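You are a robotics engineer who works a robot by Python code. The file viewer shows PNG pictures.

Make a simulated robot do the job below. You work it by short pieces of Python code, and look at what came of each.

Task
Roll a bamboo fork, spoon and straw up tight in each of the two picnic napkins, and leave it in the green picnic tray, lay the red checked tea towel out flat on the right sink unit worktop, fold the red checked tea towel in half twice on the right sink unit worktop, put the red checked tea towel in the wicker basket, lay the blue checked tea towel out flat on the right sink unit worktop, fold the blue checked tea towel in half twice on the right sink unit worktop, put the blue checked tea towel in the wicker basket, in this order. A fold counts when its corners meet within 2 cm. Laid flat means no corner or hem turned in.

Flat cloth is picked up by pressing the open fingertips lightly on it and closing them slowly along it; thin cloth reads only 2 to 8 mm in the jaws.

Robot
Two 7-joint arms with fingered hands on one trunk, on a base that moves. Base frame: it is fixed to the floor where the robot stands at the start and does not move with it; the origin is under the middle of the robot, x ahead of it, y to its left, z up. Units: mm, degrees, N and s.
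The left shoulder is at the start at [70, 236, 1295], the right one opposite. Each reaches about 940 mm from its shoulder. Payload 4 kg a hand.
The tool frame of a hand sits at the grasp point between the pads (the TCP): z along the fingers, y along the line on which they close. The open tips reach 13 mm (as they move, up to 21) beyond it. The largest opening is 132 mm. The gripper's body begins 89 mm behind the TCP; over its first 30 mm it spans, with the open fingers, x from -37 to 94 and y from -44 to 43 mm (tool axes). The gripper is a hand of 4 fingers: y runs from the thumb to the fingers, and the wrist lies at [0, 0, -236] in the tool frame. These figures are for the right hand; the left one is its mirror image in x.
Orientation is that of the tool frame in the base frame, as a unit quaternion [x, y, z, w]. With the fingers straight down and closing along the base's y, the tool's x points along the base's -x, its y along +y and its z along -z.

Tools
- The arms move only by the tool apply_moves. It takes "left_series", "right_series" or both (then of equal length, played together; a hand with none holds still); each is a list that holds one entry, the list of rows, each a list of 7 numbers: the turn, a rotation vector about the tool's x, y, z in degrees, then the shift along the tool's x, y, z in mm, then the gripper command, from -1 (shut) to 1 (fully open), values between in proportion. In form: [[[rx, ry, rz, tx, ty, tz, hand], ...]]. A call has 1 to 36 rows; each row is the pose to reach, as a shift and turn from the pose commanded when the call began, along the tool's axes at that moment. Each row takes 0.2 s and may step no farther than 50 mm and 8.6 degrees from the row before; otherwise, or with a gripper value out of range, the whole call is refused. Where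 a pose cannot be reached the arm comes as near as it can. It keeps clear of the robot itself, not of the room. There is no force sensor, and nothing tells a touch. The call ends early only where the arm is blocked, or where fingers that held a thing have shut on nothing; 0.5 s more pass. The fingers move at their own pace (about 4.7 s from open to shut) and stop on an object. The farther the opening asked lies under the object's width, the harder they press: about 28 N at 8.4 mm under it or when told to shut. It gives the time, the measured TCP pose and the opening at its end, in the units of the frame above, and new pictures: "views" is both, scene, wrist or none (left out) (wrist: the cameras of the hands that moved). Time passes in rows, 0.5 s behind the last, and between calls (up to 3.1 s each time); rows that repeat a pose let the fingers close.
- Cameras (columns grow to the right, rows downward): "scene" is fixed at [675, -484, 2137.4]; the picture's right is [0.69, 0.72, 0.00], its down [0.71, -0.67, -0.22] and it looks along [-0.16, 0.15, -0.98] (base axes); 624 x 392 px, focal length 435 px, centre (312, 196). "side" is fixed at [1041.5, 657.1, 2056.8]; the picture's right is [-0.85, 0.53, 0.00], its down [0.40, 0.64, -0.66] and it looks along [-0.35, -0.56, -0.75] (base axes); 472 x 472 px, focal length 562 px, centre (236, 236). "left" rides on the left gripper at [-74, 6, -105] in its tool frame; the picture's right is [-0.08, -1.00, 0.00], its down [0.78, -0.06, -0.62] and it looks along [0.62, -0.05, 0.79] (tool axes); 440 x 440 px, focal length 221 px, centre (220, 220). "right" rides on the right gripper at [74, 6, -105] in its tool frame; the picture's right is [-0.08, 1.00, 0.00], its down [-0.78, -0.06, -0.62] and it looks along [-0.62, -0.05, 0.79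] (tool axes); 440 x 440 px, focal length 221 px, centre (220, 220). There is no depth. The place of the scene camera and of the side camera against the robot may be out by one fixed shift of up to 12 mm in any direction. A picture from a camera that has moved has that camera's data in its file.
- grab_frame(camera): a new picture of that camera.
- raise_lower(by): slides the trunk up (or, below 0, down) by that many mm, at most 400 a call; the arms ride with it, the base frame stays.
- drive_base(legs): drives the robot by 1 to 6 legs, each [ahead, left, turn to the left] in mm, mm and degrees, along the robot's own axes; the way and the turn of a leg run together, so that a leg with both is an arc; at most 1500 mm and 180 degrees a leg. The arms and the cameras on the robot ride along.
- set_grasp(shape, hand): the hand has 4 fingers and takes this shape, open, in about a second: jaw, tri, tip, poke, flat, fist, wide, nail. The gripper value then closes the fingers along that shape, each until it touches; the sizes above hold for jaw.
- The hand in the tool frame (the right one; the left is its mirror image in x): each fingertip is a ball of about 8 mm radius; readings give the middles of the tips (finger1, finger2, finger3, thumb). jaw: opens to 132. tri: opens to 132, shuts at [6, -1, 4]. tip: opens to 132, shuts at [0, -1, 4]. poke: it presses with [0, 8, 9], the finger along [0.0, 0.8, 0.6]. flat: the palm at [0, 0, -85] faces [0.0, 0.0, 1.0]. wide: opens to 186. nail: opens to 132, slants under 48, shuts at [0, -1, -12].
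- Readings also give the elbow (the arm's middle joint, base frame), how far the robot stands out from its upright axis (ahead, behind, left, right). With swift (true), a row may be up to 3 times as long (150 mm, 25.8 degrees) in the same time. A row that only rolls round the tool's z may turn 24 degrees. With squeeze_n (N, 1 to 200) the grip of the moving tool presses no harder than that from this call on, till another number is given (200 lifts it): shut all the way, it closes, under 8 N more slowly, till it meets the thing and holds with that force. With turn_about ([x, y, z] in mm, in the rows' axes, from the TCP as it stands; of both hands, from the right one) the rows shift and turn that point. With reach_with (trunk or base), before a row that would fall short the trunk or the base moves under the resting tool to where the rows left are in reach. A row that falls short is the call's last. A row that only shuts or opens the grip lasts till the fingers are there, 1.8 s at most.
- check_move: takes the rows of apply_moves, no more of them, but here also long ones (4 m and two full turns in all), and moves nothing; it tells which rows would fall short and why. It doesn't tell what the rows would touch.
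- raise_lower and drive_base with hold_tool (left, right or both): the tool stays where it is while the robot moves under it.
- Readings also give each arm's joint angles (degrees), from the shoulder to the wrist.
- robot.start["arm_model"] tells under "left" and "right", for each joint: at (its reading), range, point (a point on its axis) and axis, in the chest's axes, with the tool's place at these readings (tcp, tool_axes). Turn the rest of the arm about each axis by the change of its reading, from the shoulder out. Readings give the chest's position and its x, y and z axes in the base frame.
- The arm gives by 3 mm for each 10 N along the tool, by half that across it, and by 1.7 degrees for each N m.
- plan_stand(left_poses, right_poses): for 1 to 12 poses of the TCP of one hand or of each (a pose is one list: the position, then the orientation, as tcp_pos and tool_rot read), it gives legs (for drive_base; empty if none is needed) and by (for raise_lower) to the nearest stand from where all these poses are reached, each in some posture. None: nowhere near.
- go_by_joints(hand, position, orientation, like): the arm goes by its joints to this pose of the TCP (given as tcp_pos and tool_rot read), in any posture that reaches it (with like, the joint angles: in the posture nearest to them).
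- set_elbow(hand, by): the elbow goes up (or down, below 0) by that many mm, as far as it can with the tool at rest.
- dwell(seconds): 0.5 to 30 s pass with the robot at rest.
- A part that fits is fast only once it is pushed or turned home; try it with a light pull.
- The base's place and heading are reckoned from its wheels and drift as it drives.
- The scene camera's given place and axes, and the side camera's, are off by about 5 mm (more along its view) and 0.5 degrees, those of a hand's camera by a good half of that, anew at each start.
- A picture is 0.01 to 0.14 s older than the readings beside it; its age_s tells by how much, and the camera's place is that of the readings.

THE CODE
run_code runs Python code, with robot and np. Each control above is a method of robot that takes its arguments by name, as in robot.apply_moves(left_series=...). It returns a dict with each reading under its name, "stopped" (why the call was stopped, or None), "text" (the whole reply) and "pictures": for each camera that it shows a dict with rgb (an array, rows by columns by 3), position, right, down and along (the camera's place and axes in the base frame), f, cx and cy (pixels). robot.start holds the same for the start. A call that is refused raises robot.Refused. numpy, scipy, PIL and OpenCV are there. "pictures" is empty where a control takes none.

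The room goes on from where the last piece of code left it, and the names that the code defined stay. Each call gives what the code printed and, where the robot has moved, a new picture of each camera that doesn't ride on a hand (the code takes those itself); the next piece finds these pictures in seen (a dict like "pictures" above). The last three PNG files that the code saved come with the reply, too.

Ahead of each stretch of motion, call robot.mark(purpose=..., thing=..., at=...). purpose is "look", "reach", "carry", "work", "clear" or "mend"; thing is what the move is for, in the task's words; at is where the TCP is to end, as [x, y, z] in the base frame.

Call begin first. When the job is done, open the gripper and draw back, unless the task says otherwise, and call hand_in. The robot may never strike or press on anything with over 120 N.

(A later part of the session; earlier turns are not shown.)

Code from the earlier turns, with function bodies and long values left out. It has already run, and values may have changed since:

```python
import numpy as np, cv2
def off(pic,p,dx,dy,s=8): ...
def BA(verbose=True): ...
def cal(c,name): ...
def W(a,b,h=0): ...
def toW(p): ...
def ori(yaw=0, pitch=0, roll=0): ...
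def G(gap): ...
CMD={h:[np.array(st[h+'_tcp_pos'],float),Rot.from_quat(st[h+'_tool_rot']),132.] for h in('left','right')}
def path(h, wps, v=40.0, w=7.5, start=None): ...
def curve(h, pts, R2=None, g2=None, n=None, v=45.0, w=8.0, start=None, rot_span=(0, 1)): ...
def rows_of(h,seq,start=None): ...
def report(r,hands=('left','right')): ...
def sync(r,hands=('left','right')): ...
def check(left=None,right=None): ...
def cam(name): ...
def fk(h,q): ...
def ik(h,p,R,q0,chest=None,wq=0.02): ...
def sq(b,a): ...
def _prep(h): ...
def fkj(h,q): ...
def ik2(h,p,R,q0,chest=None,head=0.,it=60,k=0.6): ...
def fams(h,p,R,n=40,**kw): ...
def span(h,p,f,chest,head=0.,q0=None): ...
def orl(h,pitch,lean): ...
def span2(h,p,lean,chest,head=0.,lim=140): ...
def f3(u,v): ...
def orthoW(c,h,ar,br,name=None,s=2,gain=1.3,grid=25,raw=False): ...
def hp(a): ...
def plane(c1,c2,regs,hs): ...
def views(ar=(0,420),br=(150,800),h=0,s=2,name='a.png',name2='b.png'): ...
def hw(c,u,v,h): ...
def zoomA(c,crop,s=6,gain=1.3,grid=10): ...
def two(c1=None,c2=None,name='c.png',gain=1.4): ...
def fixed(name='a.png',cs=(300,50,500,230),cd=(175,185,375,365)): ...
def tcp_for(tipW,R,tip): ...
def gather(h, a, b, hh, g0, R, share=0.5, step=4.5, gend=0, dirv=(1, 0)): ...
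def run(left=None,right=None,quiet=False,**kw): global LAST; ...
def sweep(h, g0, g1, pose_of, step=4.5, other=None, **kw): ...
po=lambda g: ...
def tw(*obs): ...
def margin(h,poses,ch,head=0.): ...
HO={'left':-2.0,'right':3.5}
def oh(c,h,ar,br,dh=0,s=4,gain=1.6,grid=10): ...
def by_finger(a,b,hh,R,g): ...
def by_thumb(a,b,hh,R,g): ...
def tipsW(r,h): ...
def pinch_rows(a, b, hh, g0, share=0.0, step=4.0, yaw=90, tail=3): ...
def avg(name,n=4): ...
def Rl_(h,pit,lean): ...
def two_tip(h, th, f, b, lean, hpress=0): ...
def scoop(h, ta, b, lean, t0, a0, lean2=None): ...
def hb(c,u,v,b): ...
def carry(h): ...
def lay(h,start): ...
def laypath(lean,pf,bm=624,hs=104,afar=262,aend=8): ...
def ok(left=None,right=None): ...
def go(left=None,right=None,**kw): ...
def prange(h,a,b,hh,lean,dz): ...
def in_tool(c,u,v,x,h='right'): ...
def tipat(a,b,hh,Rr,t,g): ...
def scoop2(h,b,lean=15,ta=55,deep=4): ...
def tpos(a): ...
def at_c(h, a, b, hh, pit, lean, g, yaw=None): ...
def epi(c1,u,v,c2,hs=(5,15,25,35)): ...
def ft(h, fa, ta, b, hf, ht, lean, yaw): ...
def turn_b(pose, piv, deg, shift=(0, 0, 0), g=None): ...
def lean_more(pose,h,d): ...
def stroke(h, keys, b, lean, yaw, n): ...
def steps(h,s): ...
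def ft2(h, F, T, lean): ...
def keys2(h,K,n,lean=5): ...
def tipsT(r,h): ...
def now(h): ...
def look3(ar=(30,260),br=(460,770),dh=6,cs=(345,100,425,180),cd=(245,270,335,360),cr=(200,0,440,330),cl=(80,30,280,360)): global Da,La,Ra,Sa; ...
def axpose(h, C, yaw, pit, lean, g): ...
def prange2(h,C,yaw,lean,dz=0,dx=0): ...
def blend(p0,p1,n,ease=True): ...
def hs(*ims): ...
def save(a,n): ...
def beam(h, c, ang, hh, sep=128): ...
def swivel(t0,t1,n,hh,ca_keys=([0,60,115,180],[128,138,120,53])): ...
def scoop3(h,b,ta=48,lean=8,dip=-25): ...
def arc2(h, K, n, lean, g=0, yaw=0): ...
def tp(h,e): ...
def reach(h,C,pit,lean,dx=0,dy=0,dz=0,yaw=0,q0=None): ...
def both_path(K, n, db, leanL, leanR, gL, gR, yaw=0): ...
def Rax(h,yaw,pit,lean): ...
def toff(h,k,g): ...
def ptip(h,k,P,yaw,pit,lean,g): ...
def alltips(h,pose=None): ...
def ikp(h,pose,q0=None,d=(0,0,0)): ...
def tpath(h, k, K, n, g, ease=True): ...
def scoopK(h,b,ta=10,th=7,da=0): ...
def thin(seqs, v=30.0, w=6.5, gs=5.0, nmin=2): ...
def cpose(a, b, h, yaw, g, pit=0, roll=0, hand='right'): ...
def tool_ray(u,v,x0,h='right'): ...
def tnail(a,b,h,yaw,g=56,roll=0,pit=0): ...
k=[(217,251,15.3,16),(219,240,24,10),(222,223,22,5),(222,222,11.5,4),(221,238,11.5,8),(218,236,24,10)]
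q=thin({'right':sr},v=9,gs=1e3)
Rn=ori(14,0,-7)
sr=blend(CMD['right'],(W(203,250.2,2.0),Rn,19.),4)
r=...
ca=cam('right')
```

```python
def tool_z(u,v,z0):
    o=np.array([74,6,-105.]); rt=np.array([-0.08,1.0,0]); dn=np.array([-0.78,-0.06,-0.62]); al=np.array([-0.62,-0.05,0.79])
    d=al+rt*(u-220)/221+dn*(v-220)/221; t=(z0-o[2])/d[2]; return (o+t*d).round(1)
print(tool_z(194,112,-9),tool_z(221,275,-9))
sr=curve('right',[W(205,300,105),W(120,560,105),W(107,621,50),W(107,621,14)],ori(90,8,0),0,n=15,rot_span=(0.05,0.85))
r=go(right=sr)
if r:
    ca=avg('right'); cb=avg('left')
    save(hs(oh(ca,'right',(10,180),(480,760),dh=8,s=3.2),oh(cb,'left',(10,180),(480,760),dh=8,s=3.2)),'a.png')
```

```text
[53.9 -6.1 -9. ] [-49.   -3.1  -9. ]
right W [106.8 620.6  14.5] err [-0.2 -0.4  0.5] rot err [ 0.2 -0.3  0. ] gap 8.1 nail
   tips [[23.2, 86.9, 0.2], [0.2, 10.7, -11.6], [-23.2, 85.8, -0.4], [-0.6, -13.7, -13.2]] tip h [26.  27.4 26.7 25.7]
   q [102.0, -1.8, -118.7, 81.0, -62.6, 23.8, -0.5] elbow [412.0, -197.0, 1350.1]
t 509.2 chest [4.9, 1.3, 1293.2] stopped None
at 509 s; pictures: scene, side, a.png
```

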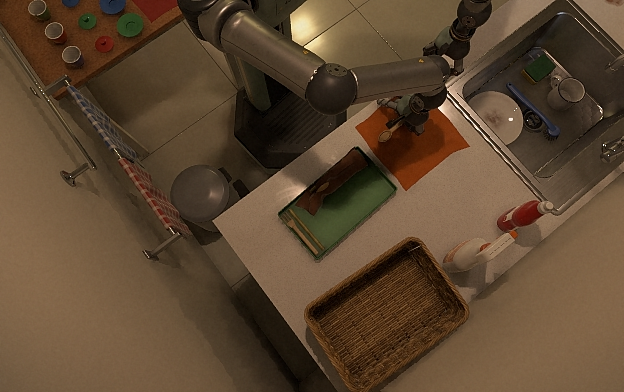

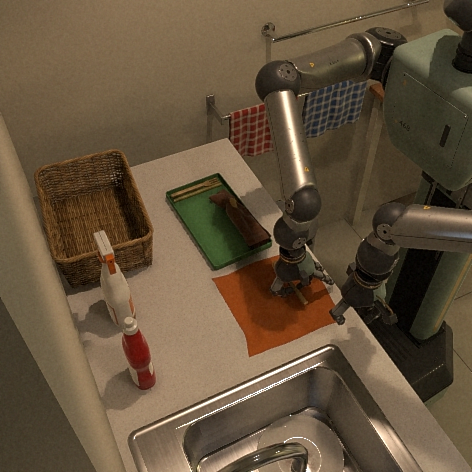

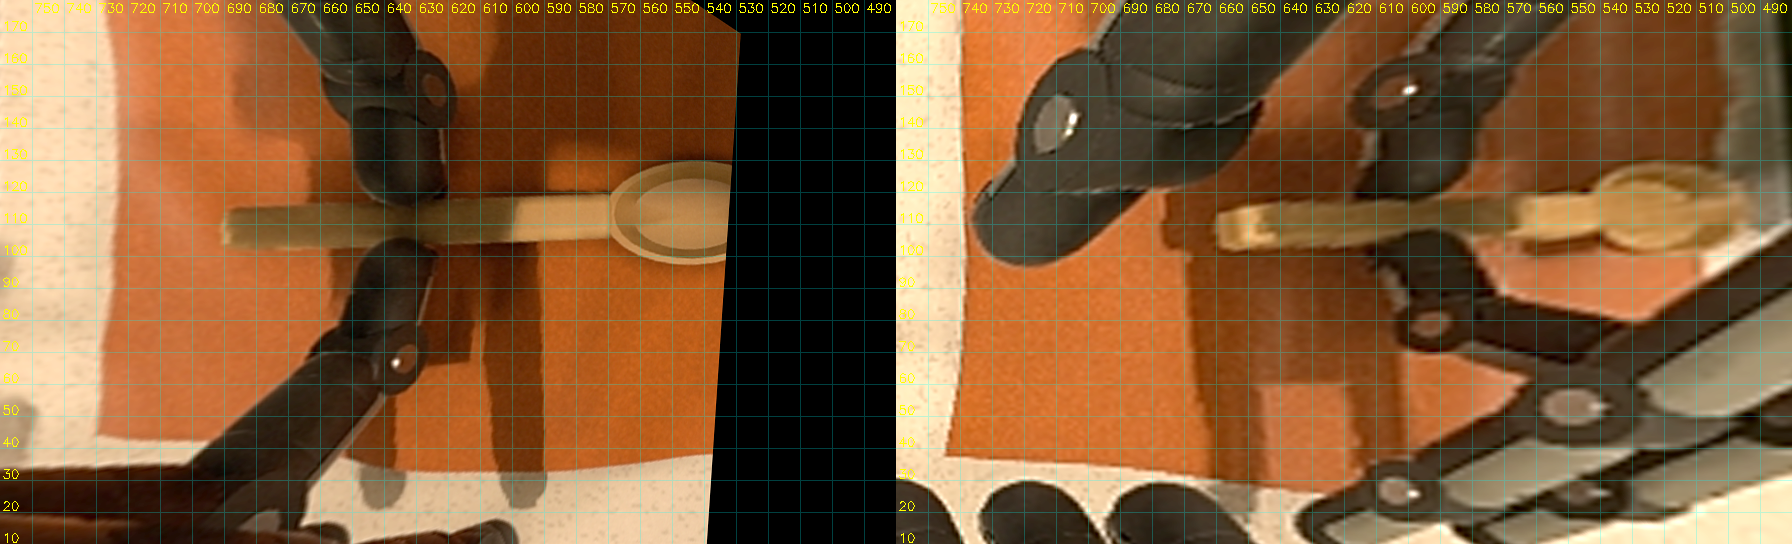

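```python
Rp=ori(88.5,8,0)
sr=blend(CMD['right'],(W(106,621,4.5),Rp,0.),3)+[(W(106,621,4.5),Rp,24.)]
r=go(right=sr+[sr[-1]])
robot.mark(purpose='reach',thing='bamboo straw',at=[float(x) for x in W(158,187,10)])
def tn2(a,b,h,yaw=93,pit=10,g=22):
    Rr=ori(yaw,pit,0); return (W(a,b,h+HO['right'])-Rr.apply([0,-21,-12.3]),Rr,float(g))
p=tn2(180,187,40)
sr=curve('right',[W(106,621,70),W(130,560,110),W(160,220,110),p[0]],p[1],22,n=14)
r=go(right=sr)
if r:
    print(tipsT(r,'right')); ca=avg('right')
    save(hs(zoomA(ca,(0,0,440,440),2,1.6,20),oh(ca,'right',(90,290),(130,290),dh=8,s=4.4)),'a.png')
```

```text
right W [105.8 621.6   5. ] err [-0.2  0.6  0.5] rot err [-0.1  0.2 -0.2] gap 24.2 nail
   tips [[23.2, 100.9, -11.9], [0.0, 20.0, -10.8], [-23.3, 101.1, -10.6], [0.5, -21.3, -12.4]] tip h [31.1 18.5 29.6 14.3]
   q [100.8, -2.5, -119.1, 79.8, -62.7, 23.6, 0.2] elbow [413.0, -193.1, 1343.1]
t 511.6 chest [4.9, 1.4, 1293.2] stopped None
right W [157.2 186.6  35.4] err [-0.   0.7  0.4] rot err [ 0.1 -0.2  0.1] gap 22.7 nail
   tips [[23.1, 102.0, -10.5], [-0.1, 19.0, -11.3], [-23.3, 101.4, -9.9], [-0.4, -21.6, -12.1]] tip h [63.  49.8 62.9 43.6]
   q [113.0, 49.1, -134.1, 90.5, -70.7, 21.5, -50.4] elbow [303.9, -482.9, 1369.1]
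t 515.6 chest [4.9, -0.7, 1293.5] stopped None
[[ 59.8 158.3  59.5]
 [140.5 185.7  46.3]
 [ 58.  204.6  59.4]
 [180.5 188.   40.1]]
at 516 s; pictures: scene, side, a.png
```

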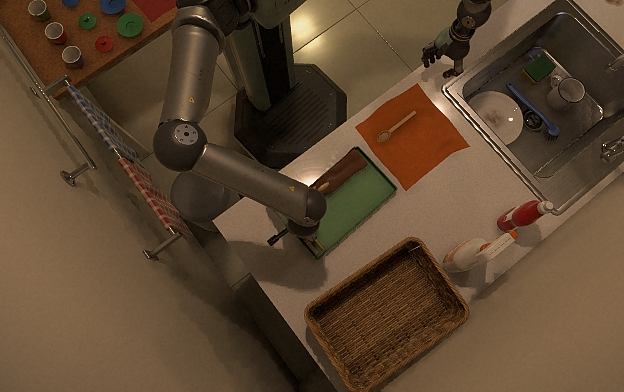

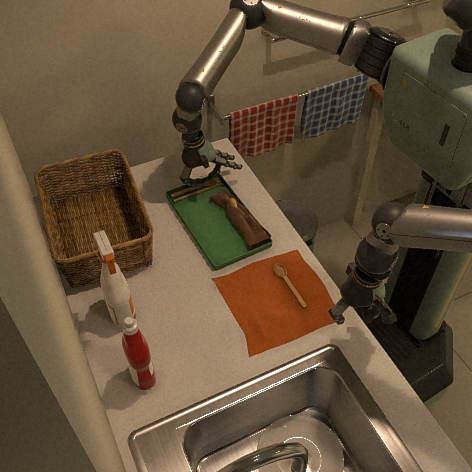

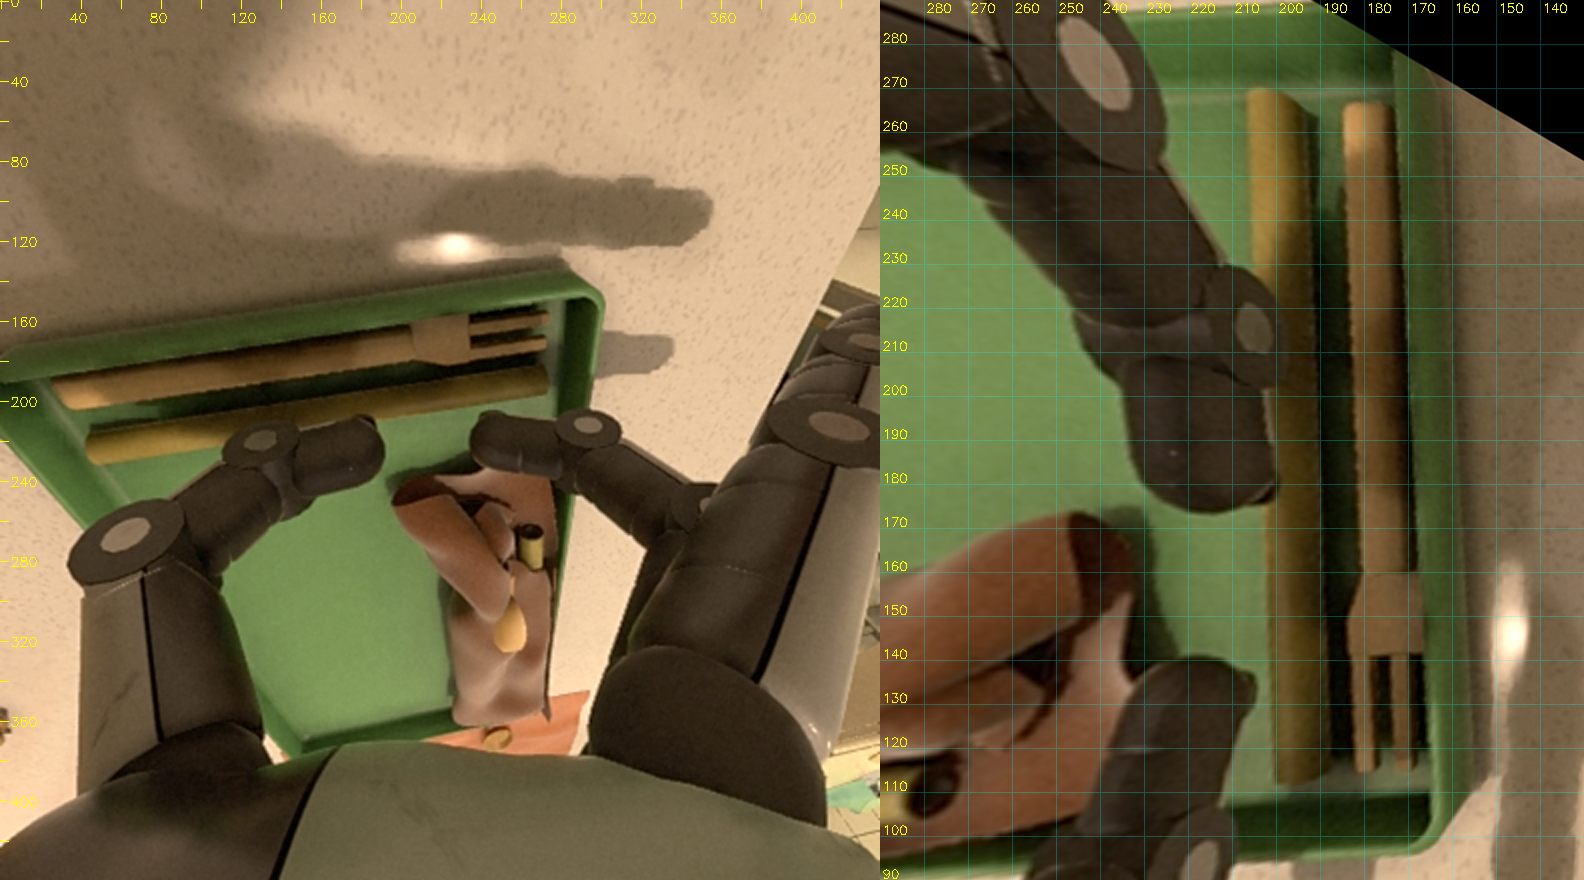

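```python
robot.mark(purpose='work',thing='bamboo straw',at=[float(x) for x in W(158,212,10)])
k=[(180,187,40),(180,186,20),(180,187.5,16),(180,193,13),(180,211,12.5),(180,208,32)]
sr=blend(tn2(*k[0]),tn2(*k[1]),3,ease=False)+[tn2(*k[2]),tn2(*k[3])]+blend(tn2(*k[3]),tn2(*k[4]),4,ease=False)+[tn2(*k[4])]+[tn2(180,209,20)]
sr+=curve('right',[W(165,210,45),W(195,225,50),W(195,228,26)],ori(2,0,-7),19,start=sr[-1],n=8)
r=go(right=sr)
if r:
    print(tipsT(r,'right')); ca=avg('right')
    save(hs(zoomA(ca,(0,0,440,440),2,1.6,20),oh(ca,'right',(90,290),(140,300),dh=8,s=4.4)),'a.png')
```

```text
right W [194.6 228.4  26. ] err [-0.4  0.4  0. ] rot err [0.  0.2 0.2] gap 17.8 nail
   tips [[23.3, 101.7, -11.7], [-0.2, 17.0, -10.5], [-23.2, 103.0, -12.5], [-1.2, -18.6, -12.1]] tip h [50.  38.5 50.9 35.7]
   q [100.1, 55.4, -113.1, 91.5, -70.4, 10.6, 40.1] elbow [289.9, -504.7, 1319.9]
t 521.1 chest [4.9, -0.6, 1292.8] stopped None
[[168.1 327.2  46.5]
 [194.3 244.   35. ]
 [214.5 329.9  47.4]
 [196.4 208.6  32.2]]
at 521 s; pictures: scene, side, a.png
```

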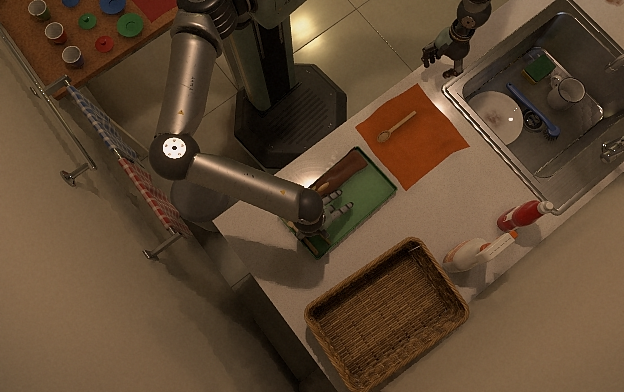

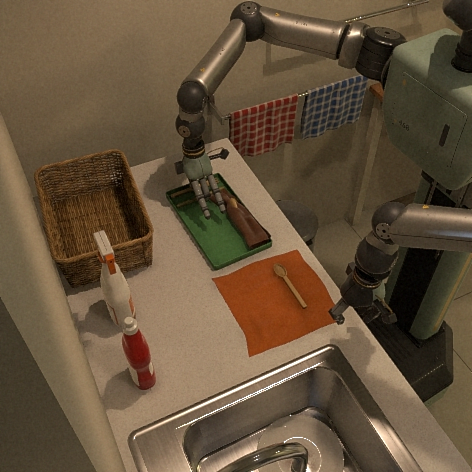

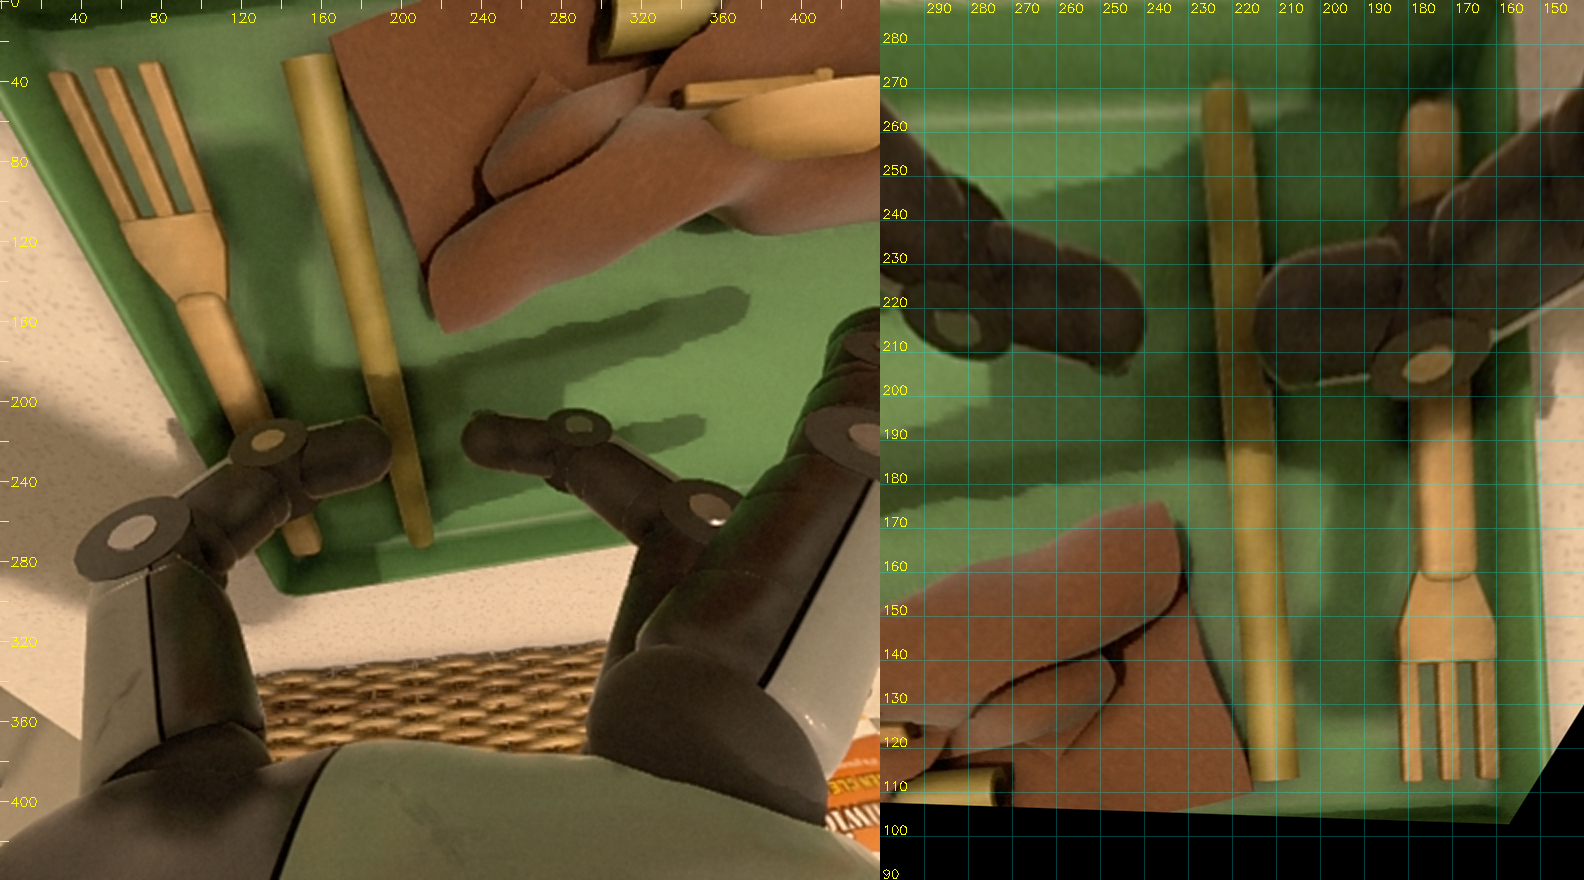

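```python
robot.mark(purpose='reach',thing='bamboo straw',at=[float(x) for x in W(195,219,3)])
Rn=ori(4,0,-6)
sr=blend(CMD['right'],(W(195,219.5,14),Rn,19.),2)+[(W(195,219.5,6),Rn,19.),(W(195,219.5,2.5),Rn,19.)]
r=go(right=sr)
r=go(right=[(W(195,219.5,2.5),Rn,0.)]*3,squeeze_n=5)
robot.mark(purpose='carry',thing='bamboo straw',at=[float(x) for x in W(87,640,10)])
r=go(right=[(W(a_,b_,h_),Rn,0.) for a_,b_,h_ in[(195,219,7),(194,218,14),(194,218,22),(194,219,32),(194,222,44)]])
ca=cam('right'); save(zoomA(ca,(0,0,440,440),2,1.6,20),'a.png')
```

```text
right W [195.4 220.    9.6] err [0.4 0.5 7.1] rot err [ 0.8 -0.4  0.2] gap 17.8 nail
   tips [[23.3, 101.7, -11.7], [-0.2, 17.0, -10.5], [-23.2, 103.0, -12.5], [-0.2, -18.3, -13.4]] tip h [30.1 21.6 31.7 21.3]
   q [99.9, 54.7, -116.2, 90.7, -67.8, 9.0, 38.1] elbow [293.0, -503.0, 1317.9]
t 522.3 chest [2.5, 0.5, 1292.9] stopped None
right W [196.3 219.6   9.1] err [1.3 0.1 6.6] rot err [ 0.7 -0.5  0.1] gap 3.1 nail
   tips [[22.9, 88.0, -2.1], [-0.9, 8.0, -10.3], [-22.5, 90.9, -2.6], [1.0, -14.4, -13.2]] tip h [18.9 20.1 20.4 20.9]
   q [99.9, 54.7, -116.3, 90.7, -67.7, 9.1, 38.0] elbow [293.0, -503.0, 1317.9]
t 524.2 chest [3.1, 0.3, 1293.0] stopped None
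right W [193.1 222.9  45.2] err [-0.9  0.9  1.2] rot err [-0.1 -0.2 -0. ] gap 2.6 nail
   tips [[23.9, 83.0, 1.6], [-0.1, 7.7, -10.8], [-23.8, 82.6, 2.0], [-0.2, -13.9, -11.2]] tip h [52.2 56.8 52.2 54.9]
   q [103.3, 56.0, -114.1, 92.9, -72.2, 11.0, 38.6] elbow [285.1, -508.0, 1331.0]
t 525.6 chest [4.4, -0.5, 1292.7] stopped None
at 526 s; pictures: scene, side, a.png
```

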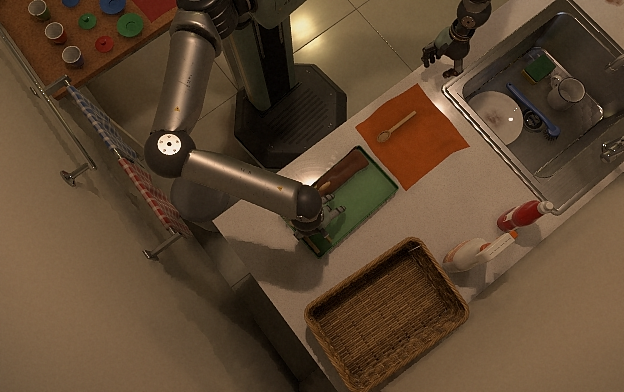

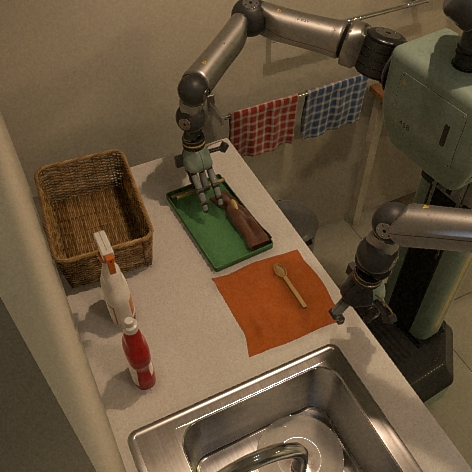

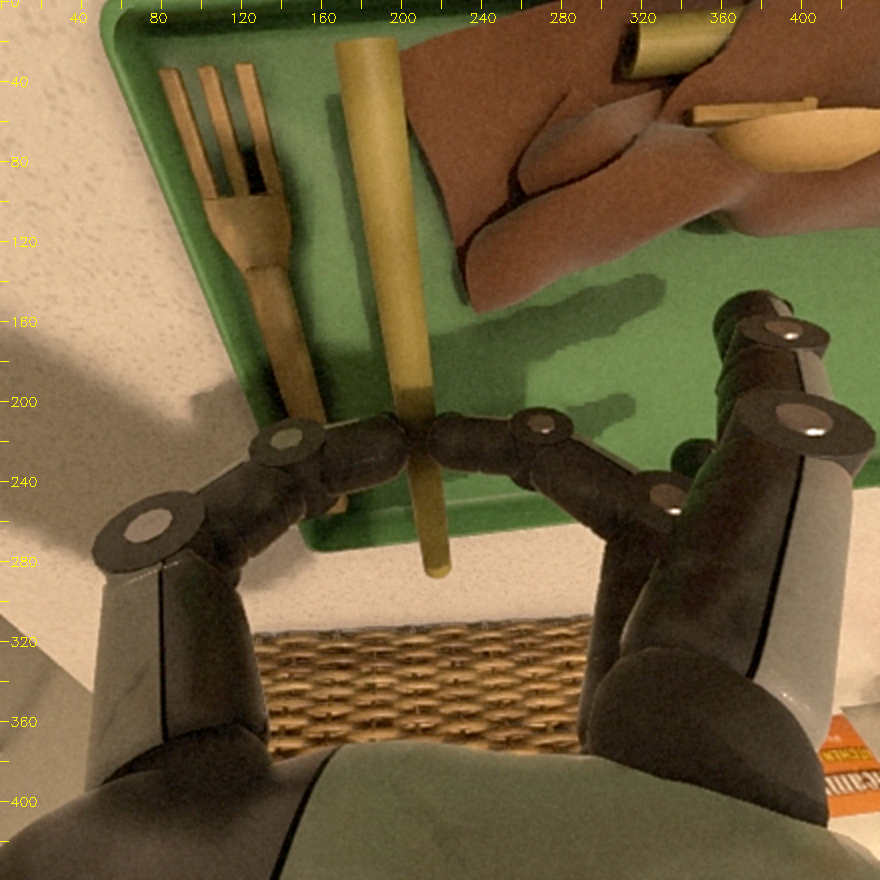

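```python
print(tool_z(183,21,-4),tool_z(218,286,-4))
sr=curve('right',[W(190,280,100),W(100,580,100),W(90,645,50),W(90,645,16)],ori(89,4,0),0,n=17,rot_span=(0.05,0.85))
r=go(right=sr)
if r:
    ca=avg('right'); cb=avg('left')
    save(hs(oh(ca,'right',(10,180),(480,760),dh=8,s=3.2),oh(cb,'left',(10,180),(480,760),dh=8,s=3.2)),'a.png')
```

```text
[81.2 -6.2 -4. ] [-68.3  -6.9  -4. ]
right W [ 89.8 645.2  16.3] err [-0.2  0.2  0.3] rot err [ 0.2 -0.2 -0. ] gap 2.0 nail
   tips [[22.6, 82.1, 1.8], [-0.6, 9.4, -9.4], [-23.0, 81.7, 1.8], [0.3, -13.1, -12.1]] tip h [19.9 26.3 20.  27.5]
   q [100.5, -3.6, -114.3, 83.6, -65.6, 16.6, 4.5] elbow [411.9, -185.1, 1343.9]
t 530.2 chest [5.0, 1.5, 1293.4] stopped None
at 530 s; pictures: scene, side, a.png
```

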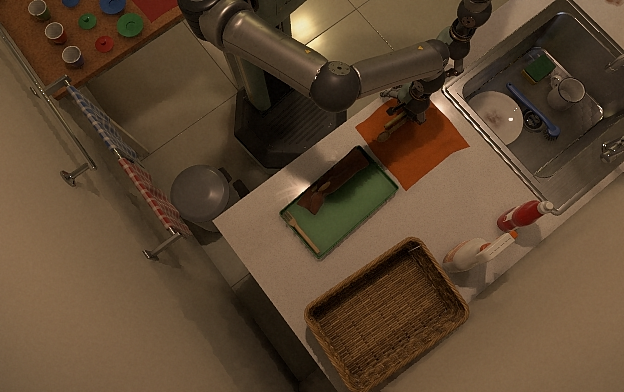

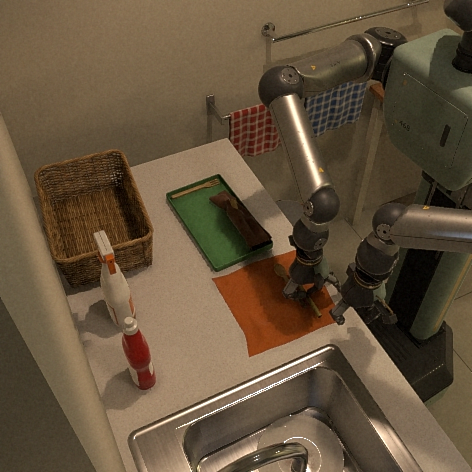

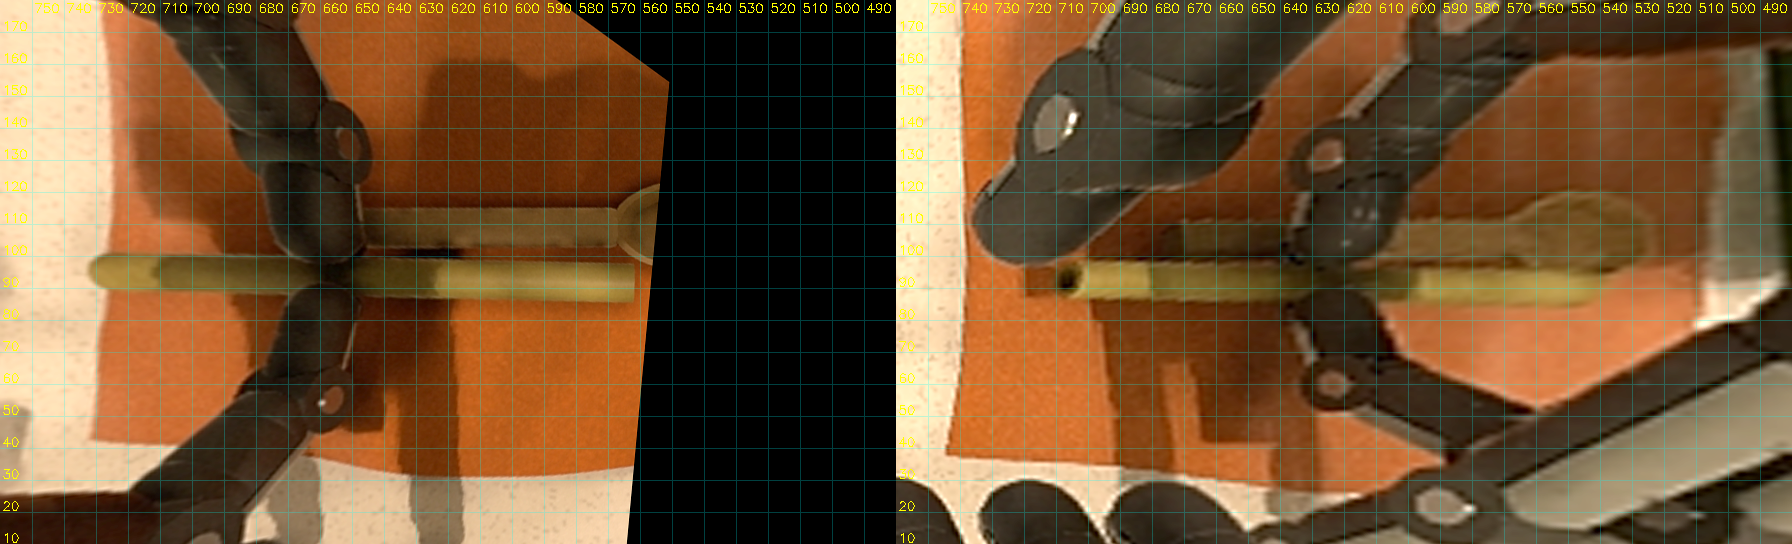

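```python
Rp=ori(90,4,0)
sr=blend(CMD['right'],(W(89,645,11.5),Rp,0.),2)+[(W(89,645,11.5),Rp,20.)]*2
r=go(right=sr)
robot.mark(purpose='reach',thing='bamboo fork',at=[float(x) for x in W(180,175,12)])
p=tn2(200,176,40)
sr=curve('right',[W(89,645,70),W(120,570,110),W(175,210,110),p[0]],p[1],22,n=14)
r=go(right=sr)
if r:
    print(tipsT(r,'right')); ca=avg('right')
    save(hs(zoomA(ca,(0,0,440,440),2,1.6,20),oh(ca,'right',(90,290),(130,290),dh=8,s=4.4)),'a.png')
    cb=avg('left'); save(oh(cb,'left',(10,180),(480,760),dh=8,s=3.2),'b.png')
```

```text
right W [ 88.7 645.5  12.2] err [-0.3  0.5  0.7] rot err [ 0.1 -0.1  0.2] gap 19.8 nail
   tips [[23.6, 102.5, -11.4], [-0.3, 18.0, -10.0], [-22.6, 102.4, -11.9], [0.3, -19.8, -12.9]] tip h [30.5 23.4 31.1 23.7]
   q [100.1, -3.9, -114.7, 83.3, -65.4, 16.6, 3.8] elbow [412.0, -182.9, 1341.1]
t 532.1 chest [5.0, 1.7, 1293.4] stopped None
right W [177.6 175.7  34.7] err [ 0.4  0.8 -0.3] rot err [ 0.2 -0.  -0.1] gap 20.9 nail
   tips [[23.6, 102.5, -11.4], [0.2, 18.9, -10.5], [-22.6, 102.4, -11.9], [-0.3, -20.2, -13.1]] tip h [63.1 48.2 64.  44.2]
   q [111.9, 46.8, -134.9, 84.5, -70.6, 23.6, -54.0] elbow [314.0, -473.1, 1367.0]
t 536.0 chest [4.9, -0.7, 1292.5] stopped None
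[[ 79.9 146.6  59.6]
 [160.8 174.5  44.7]
 [ 77.7 192.7  60.5]
 [199.7 177.   40.7]]
at 536 s; pictures: scene, side, a.png, b.png
```

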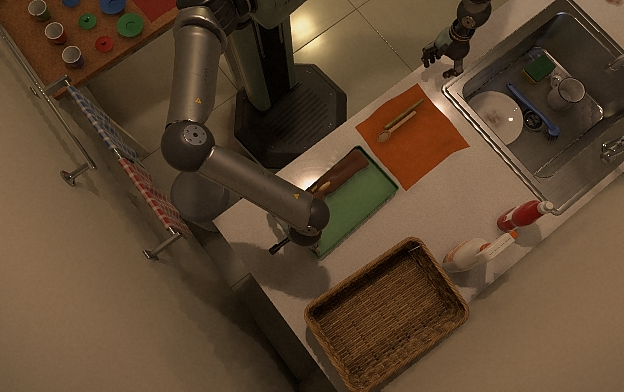

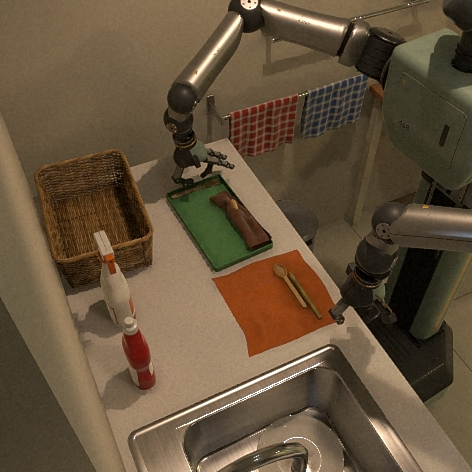

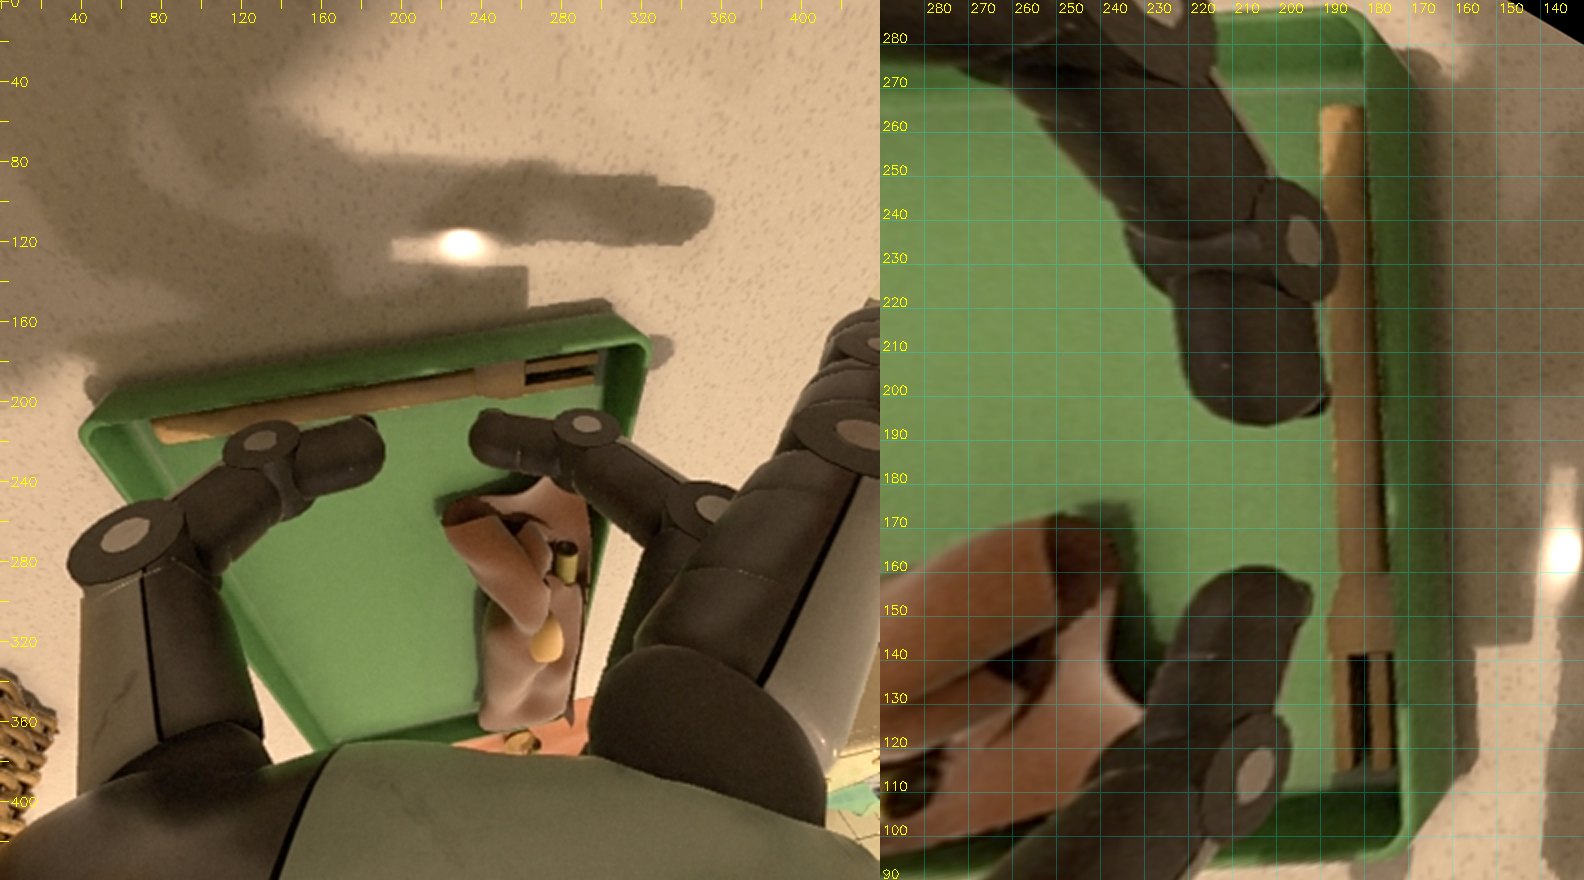

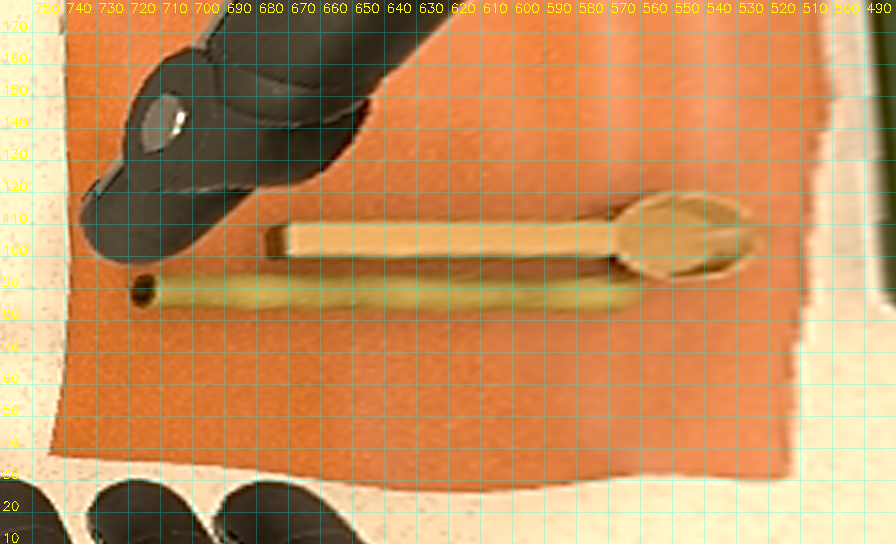

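```python
robot.mark(purpose='work',thing='bamboo fork',at=[float(x) for x in W(170,226,12)])
k=[(200,176,40),(192,181.5,24),(192,181.3,16.3),(190,228,16.3),(190,228,26)]
sr=blend(tn2(*k[0]),tn2(*k[1]),2,ease=False)+blend(tn2(*k[1]),tn2(*k[2]),2,ease=False)+blend(tn2(*k[2]),tn2(*k[3]),8)
r=go(right=sr)
if r:
    print(tipsT(r,'right')); ca=avg('right')
    save(hs(zoomA(ca,(0,0,440,440),2,1.6,20),oh(ca,'right',(90,290),(130,290),dh=8,s=4.4)),'a.png')
```

```text
right W [168.2 227.3  14.5] err [1.  0.4 3.2] rot err [ 0.6 -0.1  0.1] gap 21.3 nail
   tips [[23.6, 102.5, -11.4], [0.2, 18.9, -10.5], [-22.6, 102.4, -11.9], [-0.2, -20.3, -12.3]] tip h [42.3 28.  43.2 23.3]
   q [106.3, 45.3, -127.7, 88.5, -70.8, 18.9, -46.7] elbow [327.2, -465.1, 1348.0]
t 538.9 chest [3.8, 0.0, 1292.6] stopped None
[[ 70.2 198.5  38.8]
 [151.3 226.1  24.5]
 [ 68.1 244.6  39.7]
 [190.2 228.5  19.8]]
at 539 s; pictures: scene, side, a.png
```

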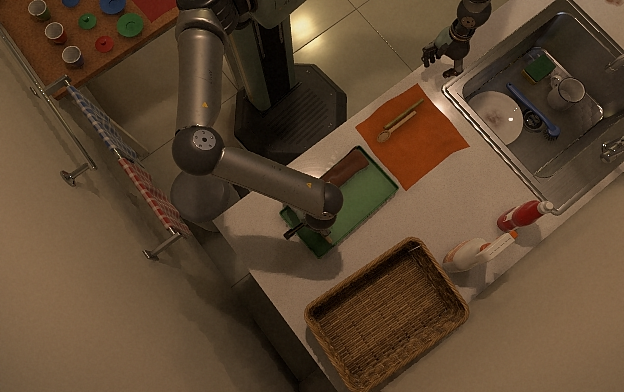

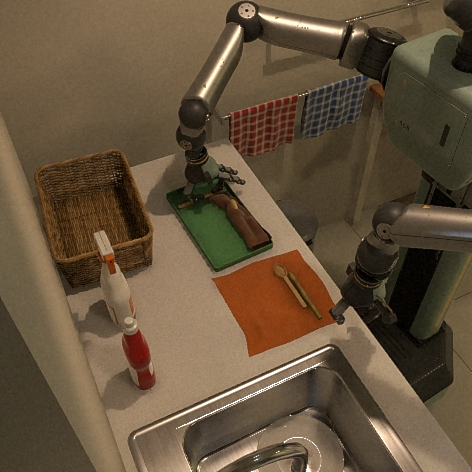

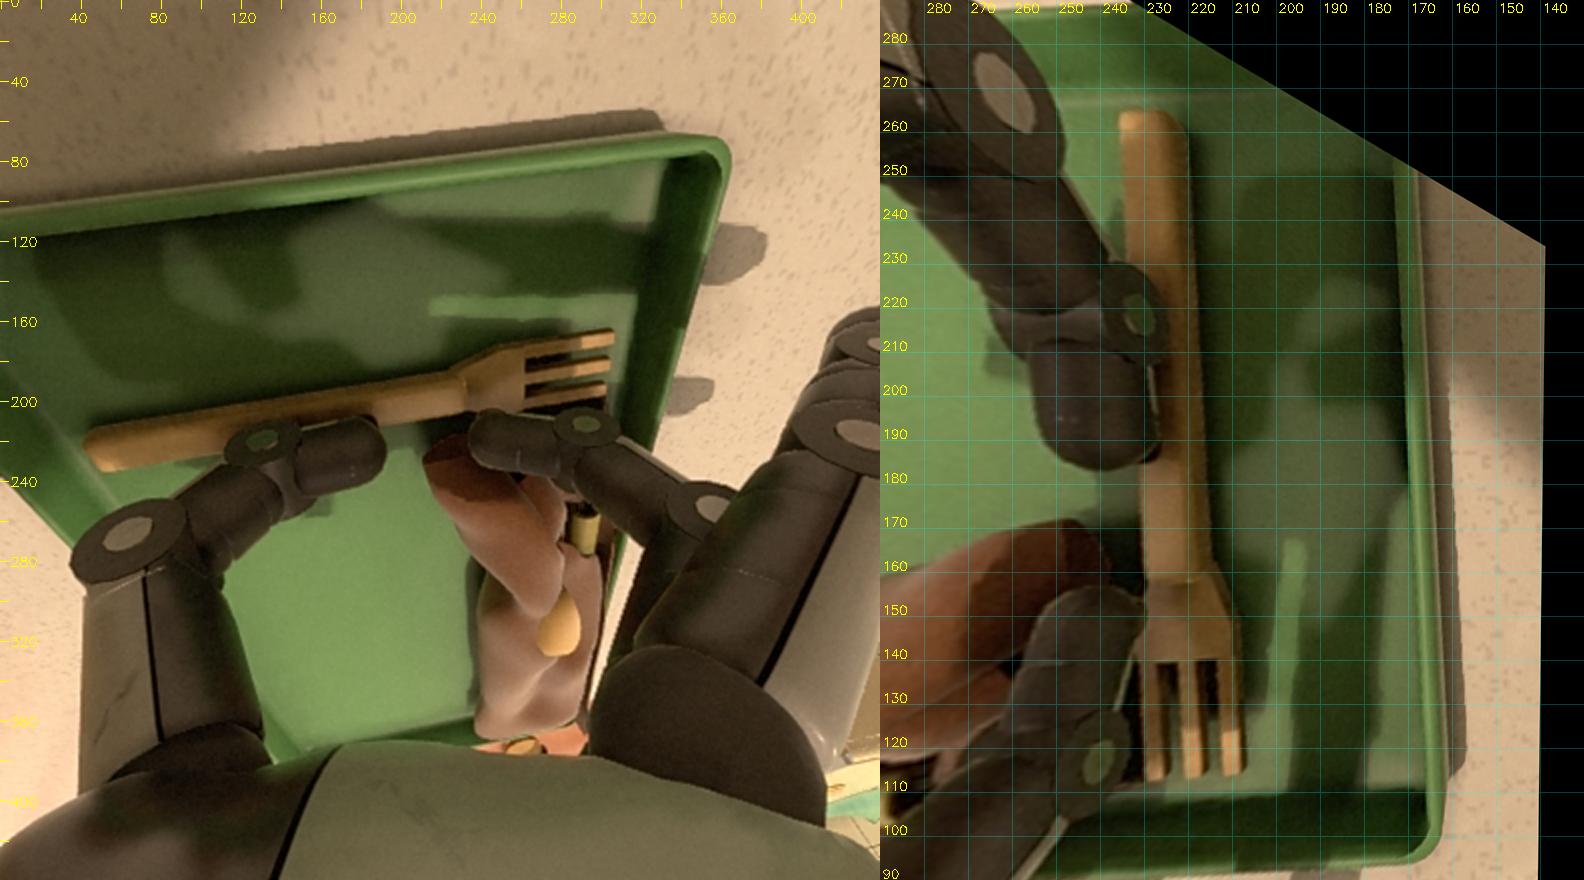

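```python
robot.mark(purpose='reach',thing='bamboo fork',at=[float(x) for x in W(197,229,3)])
sr=[tn2(190,228,26)]
sr+=curve('right',[W(172,228,45),W(197,229,48),W(197,229,22)],ori(3,0,-7),20,start=sr[-1],n=8)
r=go(right=sr)
if r:
    print(tipsT(r,'right')); ca=avg('right')
    save(hs(zoomA(ca,(0,0,440,440),2,1.6,20),oh(ca,'right',(90,290),(140,300),dh=9,s=4.4)),'a.png')
```

```text
right W [197.4 230.3  22.1] err [0.4 1.3 0.1] rot err [ 0.3 -0.2 -0.1] gap 20.5 nail
   tips [[23.6, 102.5, -11.4], [-0.5, 18.2, -10.1], [-22.6, 102.4, -11.9], [-0.2, -20.3, -12.3]] tip h [45.1 34.2 46.  32. ]
   q [99.8, 54.9, -113.5, 91.2, -69.7, 10.1, 39.2] elbow [292.0, -503.2, 1319.0]
t 542.3 chest [4.9, -0.8, 1292.9] stopped None
[[168.2 329.4  41.6]
 [196.9 247.2  30.7]
 [214.4 331.7  42.5]
 [198.7 208.8  28.5]]
at 542 s; pictures: scene, side, a.png
```

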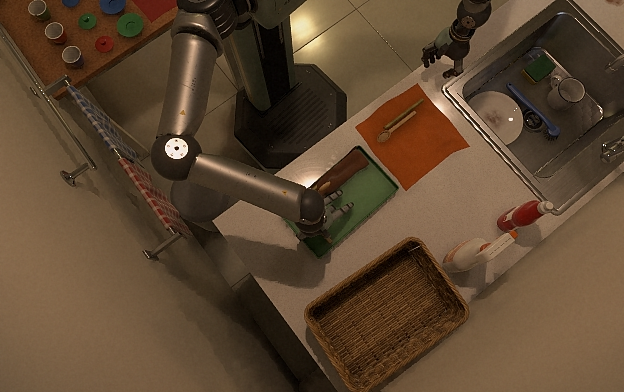

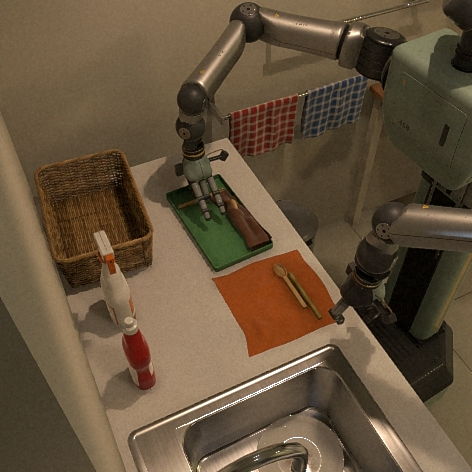

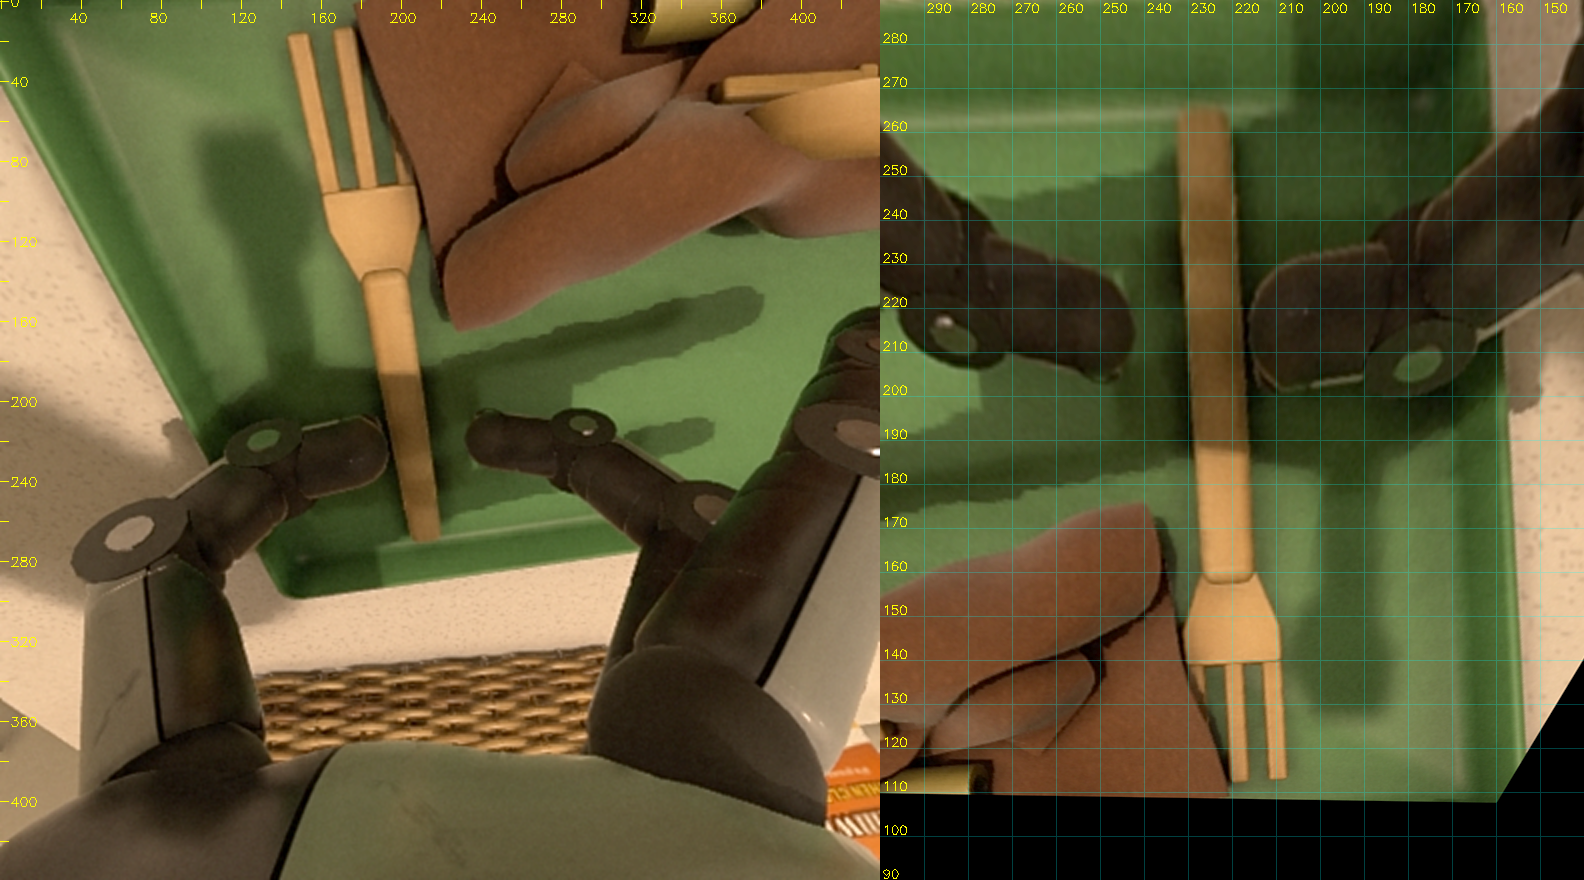

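```python
Rn=ori(3,0,-7)
sr=[(W(197,225.5,14),Rn,20.),(W(197,224.8,7),Rn,20.),(W(197,224.8,2.3),Rn,20.)]
r=go(right=sr)
if toW(r['right_tcp_pos'])[2]<5.5:
    r=go(right=[(W(197,224.8,2.3),Rn,0.)]*3,squeeze_n=5)
    robot.mark(purpose='carry',thing='bamboo fork',at=[float(x) for x in W(106,608,13)])
    r=go(right=[(W(a_,b_,h_),Rn,0.) for a_,b_,h_ in[(197,223,6),(197,218,11),(197,214,19),(197,213,30),(197,216,44)]])
ca=cam('right'); save(zoomA(ca,(0,0,440,440),2,1.6,20),'a.png')
```

```text
right W [197.5 225.7   4.4] err [0.5 0.9 2.1] rot err [ 0.6 -0.3 -0.2] gap 20.5 nail
   tips [[23.6, 102.5, -11.4], [-0.5, 18.2, -10.1], [-22.6, 102.4, -11.9], [0.2, -18.7, -12.6]] tip h [26.9 16.5 28.  14.8]
   q [97.8, 54.8, -113.9, 90.0, -67.8, 9.1, 38.1] elbow [292.9, -502.9, 1311.0]
t 543.4 chest [4.0, -0.1, 1293.0] stopped None
right W [197.6 225.1   3.3] err [0.6 0.3 1. ] rot err [-0.1 -0.1 -0.1] gap 8.8 nail
   tips [[23.1, 88.1, -1.6], [-0.5, 11.3, -10.8], [-23.4, 88.5, -1.4], [-0.3, -14.8, -14.4]] tip h [15.6 15.4 15.9 15.8]
   q [97.6, 55.0, -113.8, 89.8, -67.5, 9.6, 37.8] elbow [292.0, -504.0, 1309.9]
t 545.1 chest [4.3, -0.5, 1292.9] stopped None
right W [196.5 217.   44.1] err [-0.5  1.   0.1] rot err [-0.2 -0.1 -0.2] gap 7.5 nail
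   tips [[23.1, 82.9, 1.7], [-1.2, 11.0, -10.9], [-22.4, 83.6, 1.9], [0.1, -15.1, -12.7]] tip h [52.6 56.3 53.  54.8]
   q [101.7, 56.9, -112.1, 91.3, -72.7, 11.4, 37.1] elbow [282.1, -510.9, 1325.1]
t 546.5 chest [4.2, -0.5, 1292.9] stopped None
at 546 s; pictures: scene, side, a.png
```

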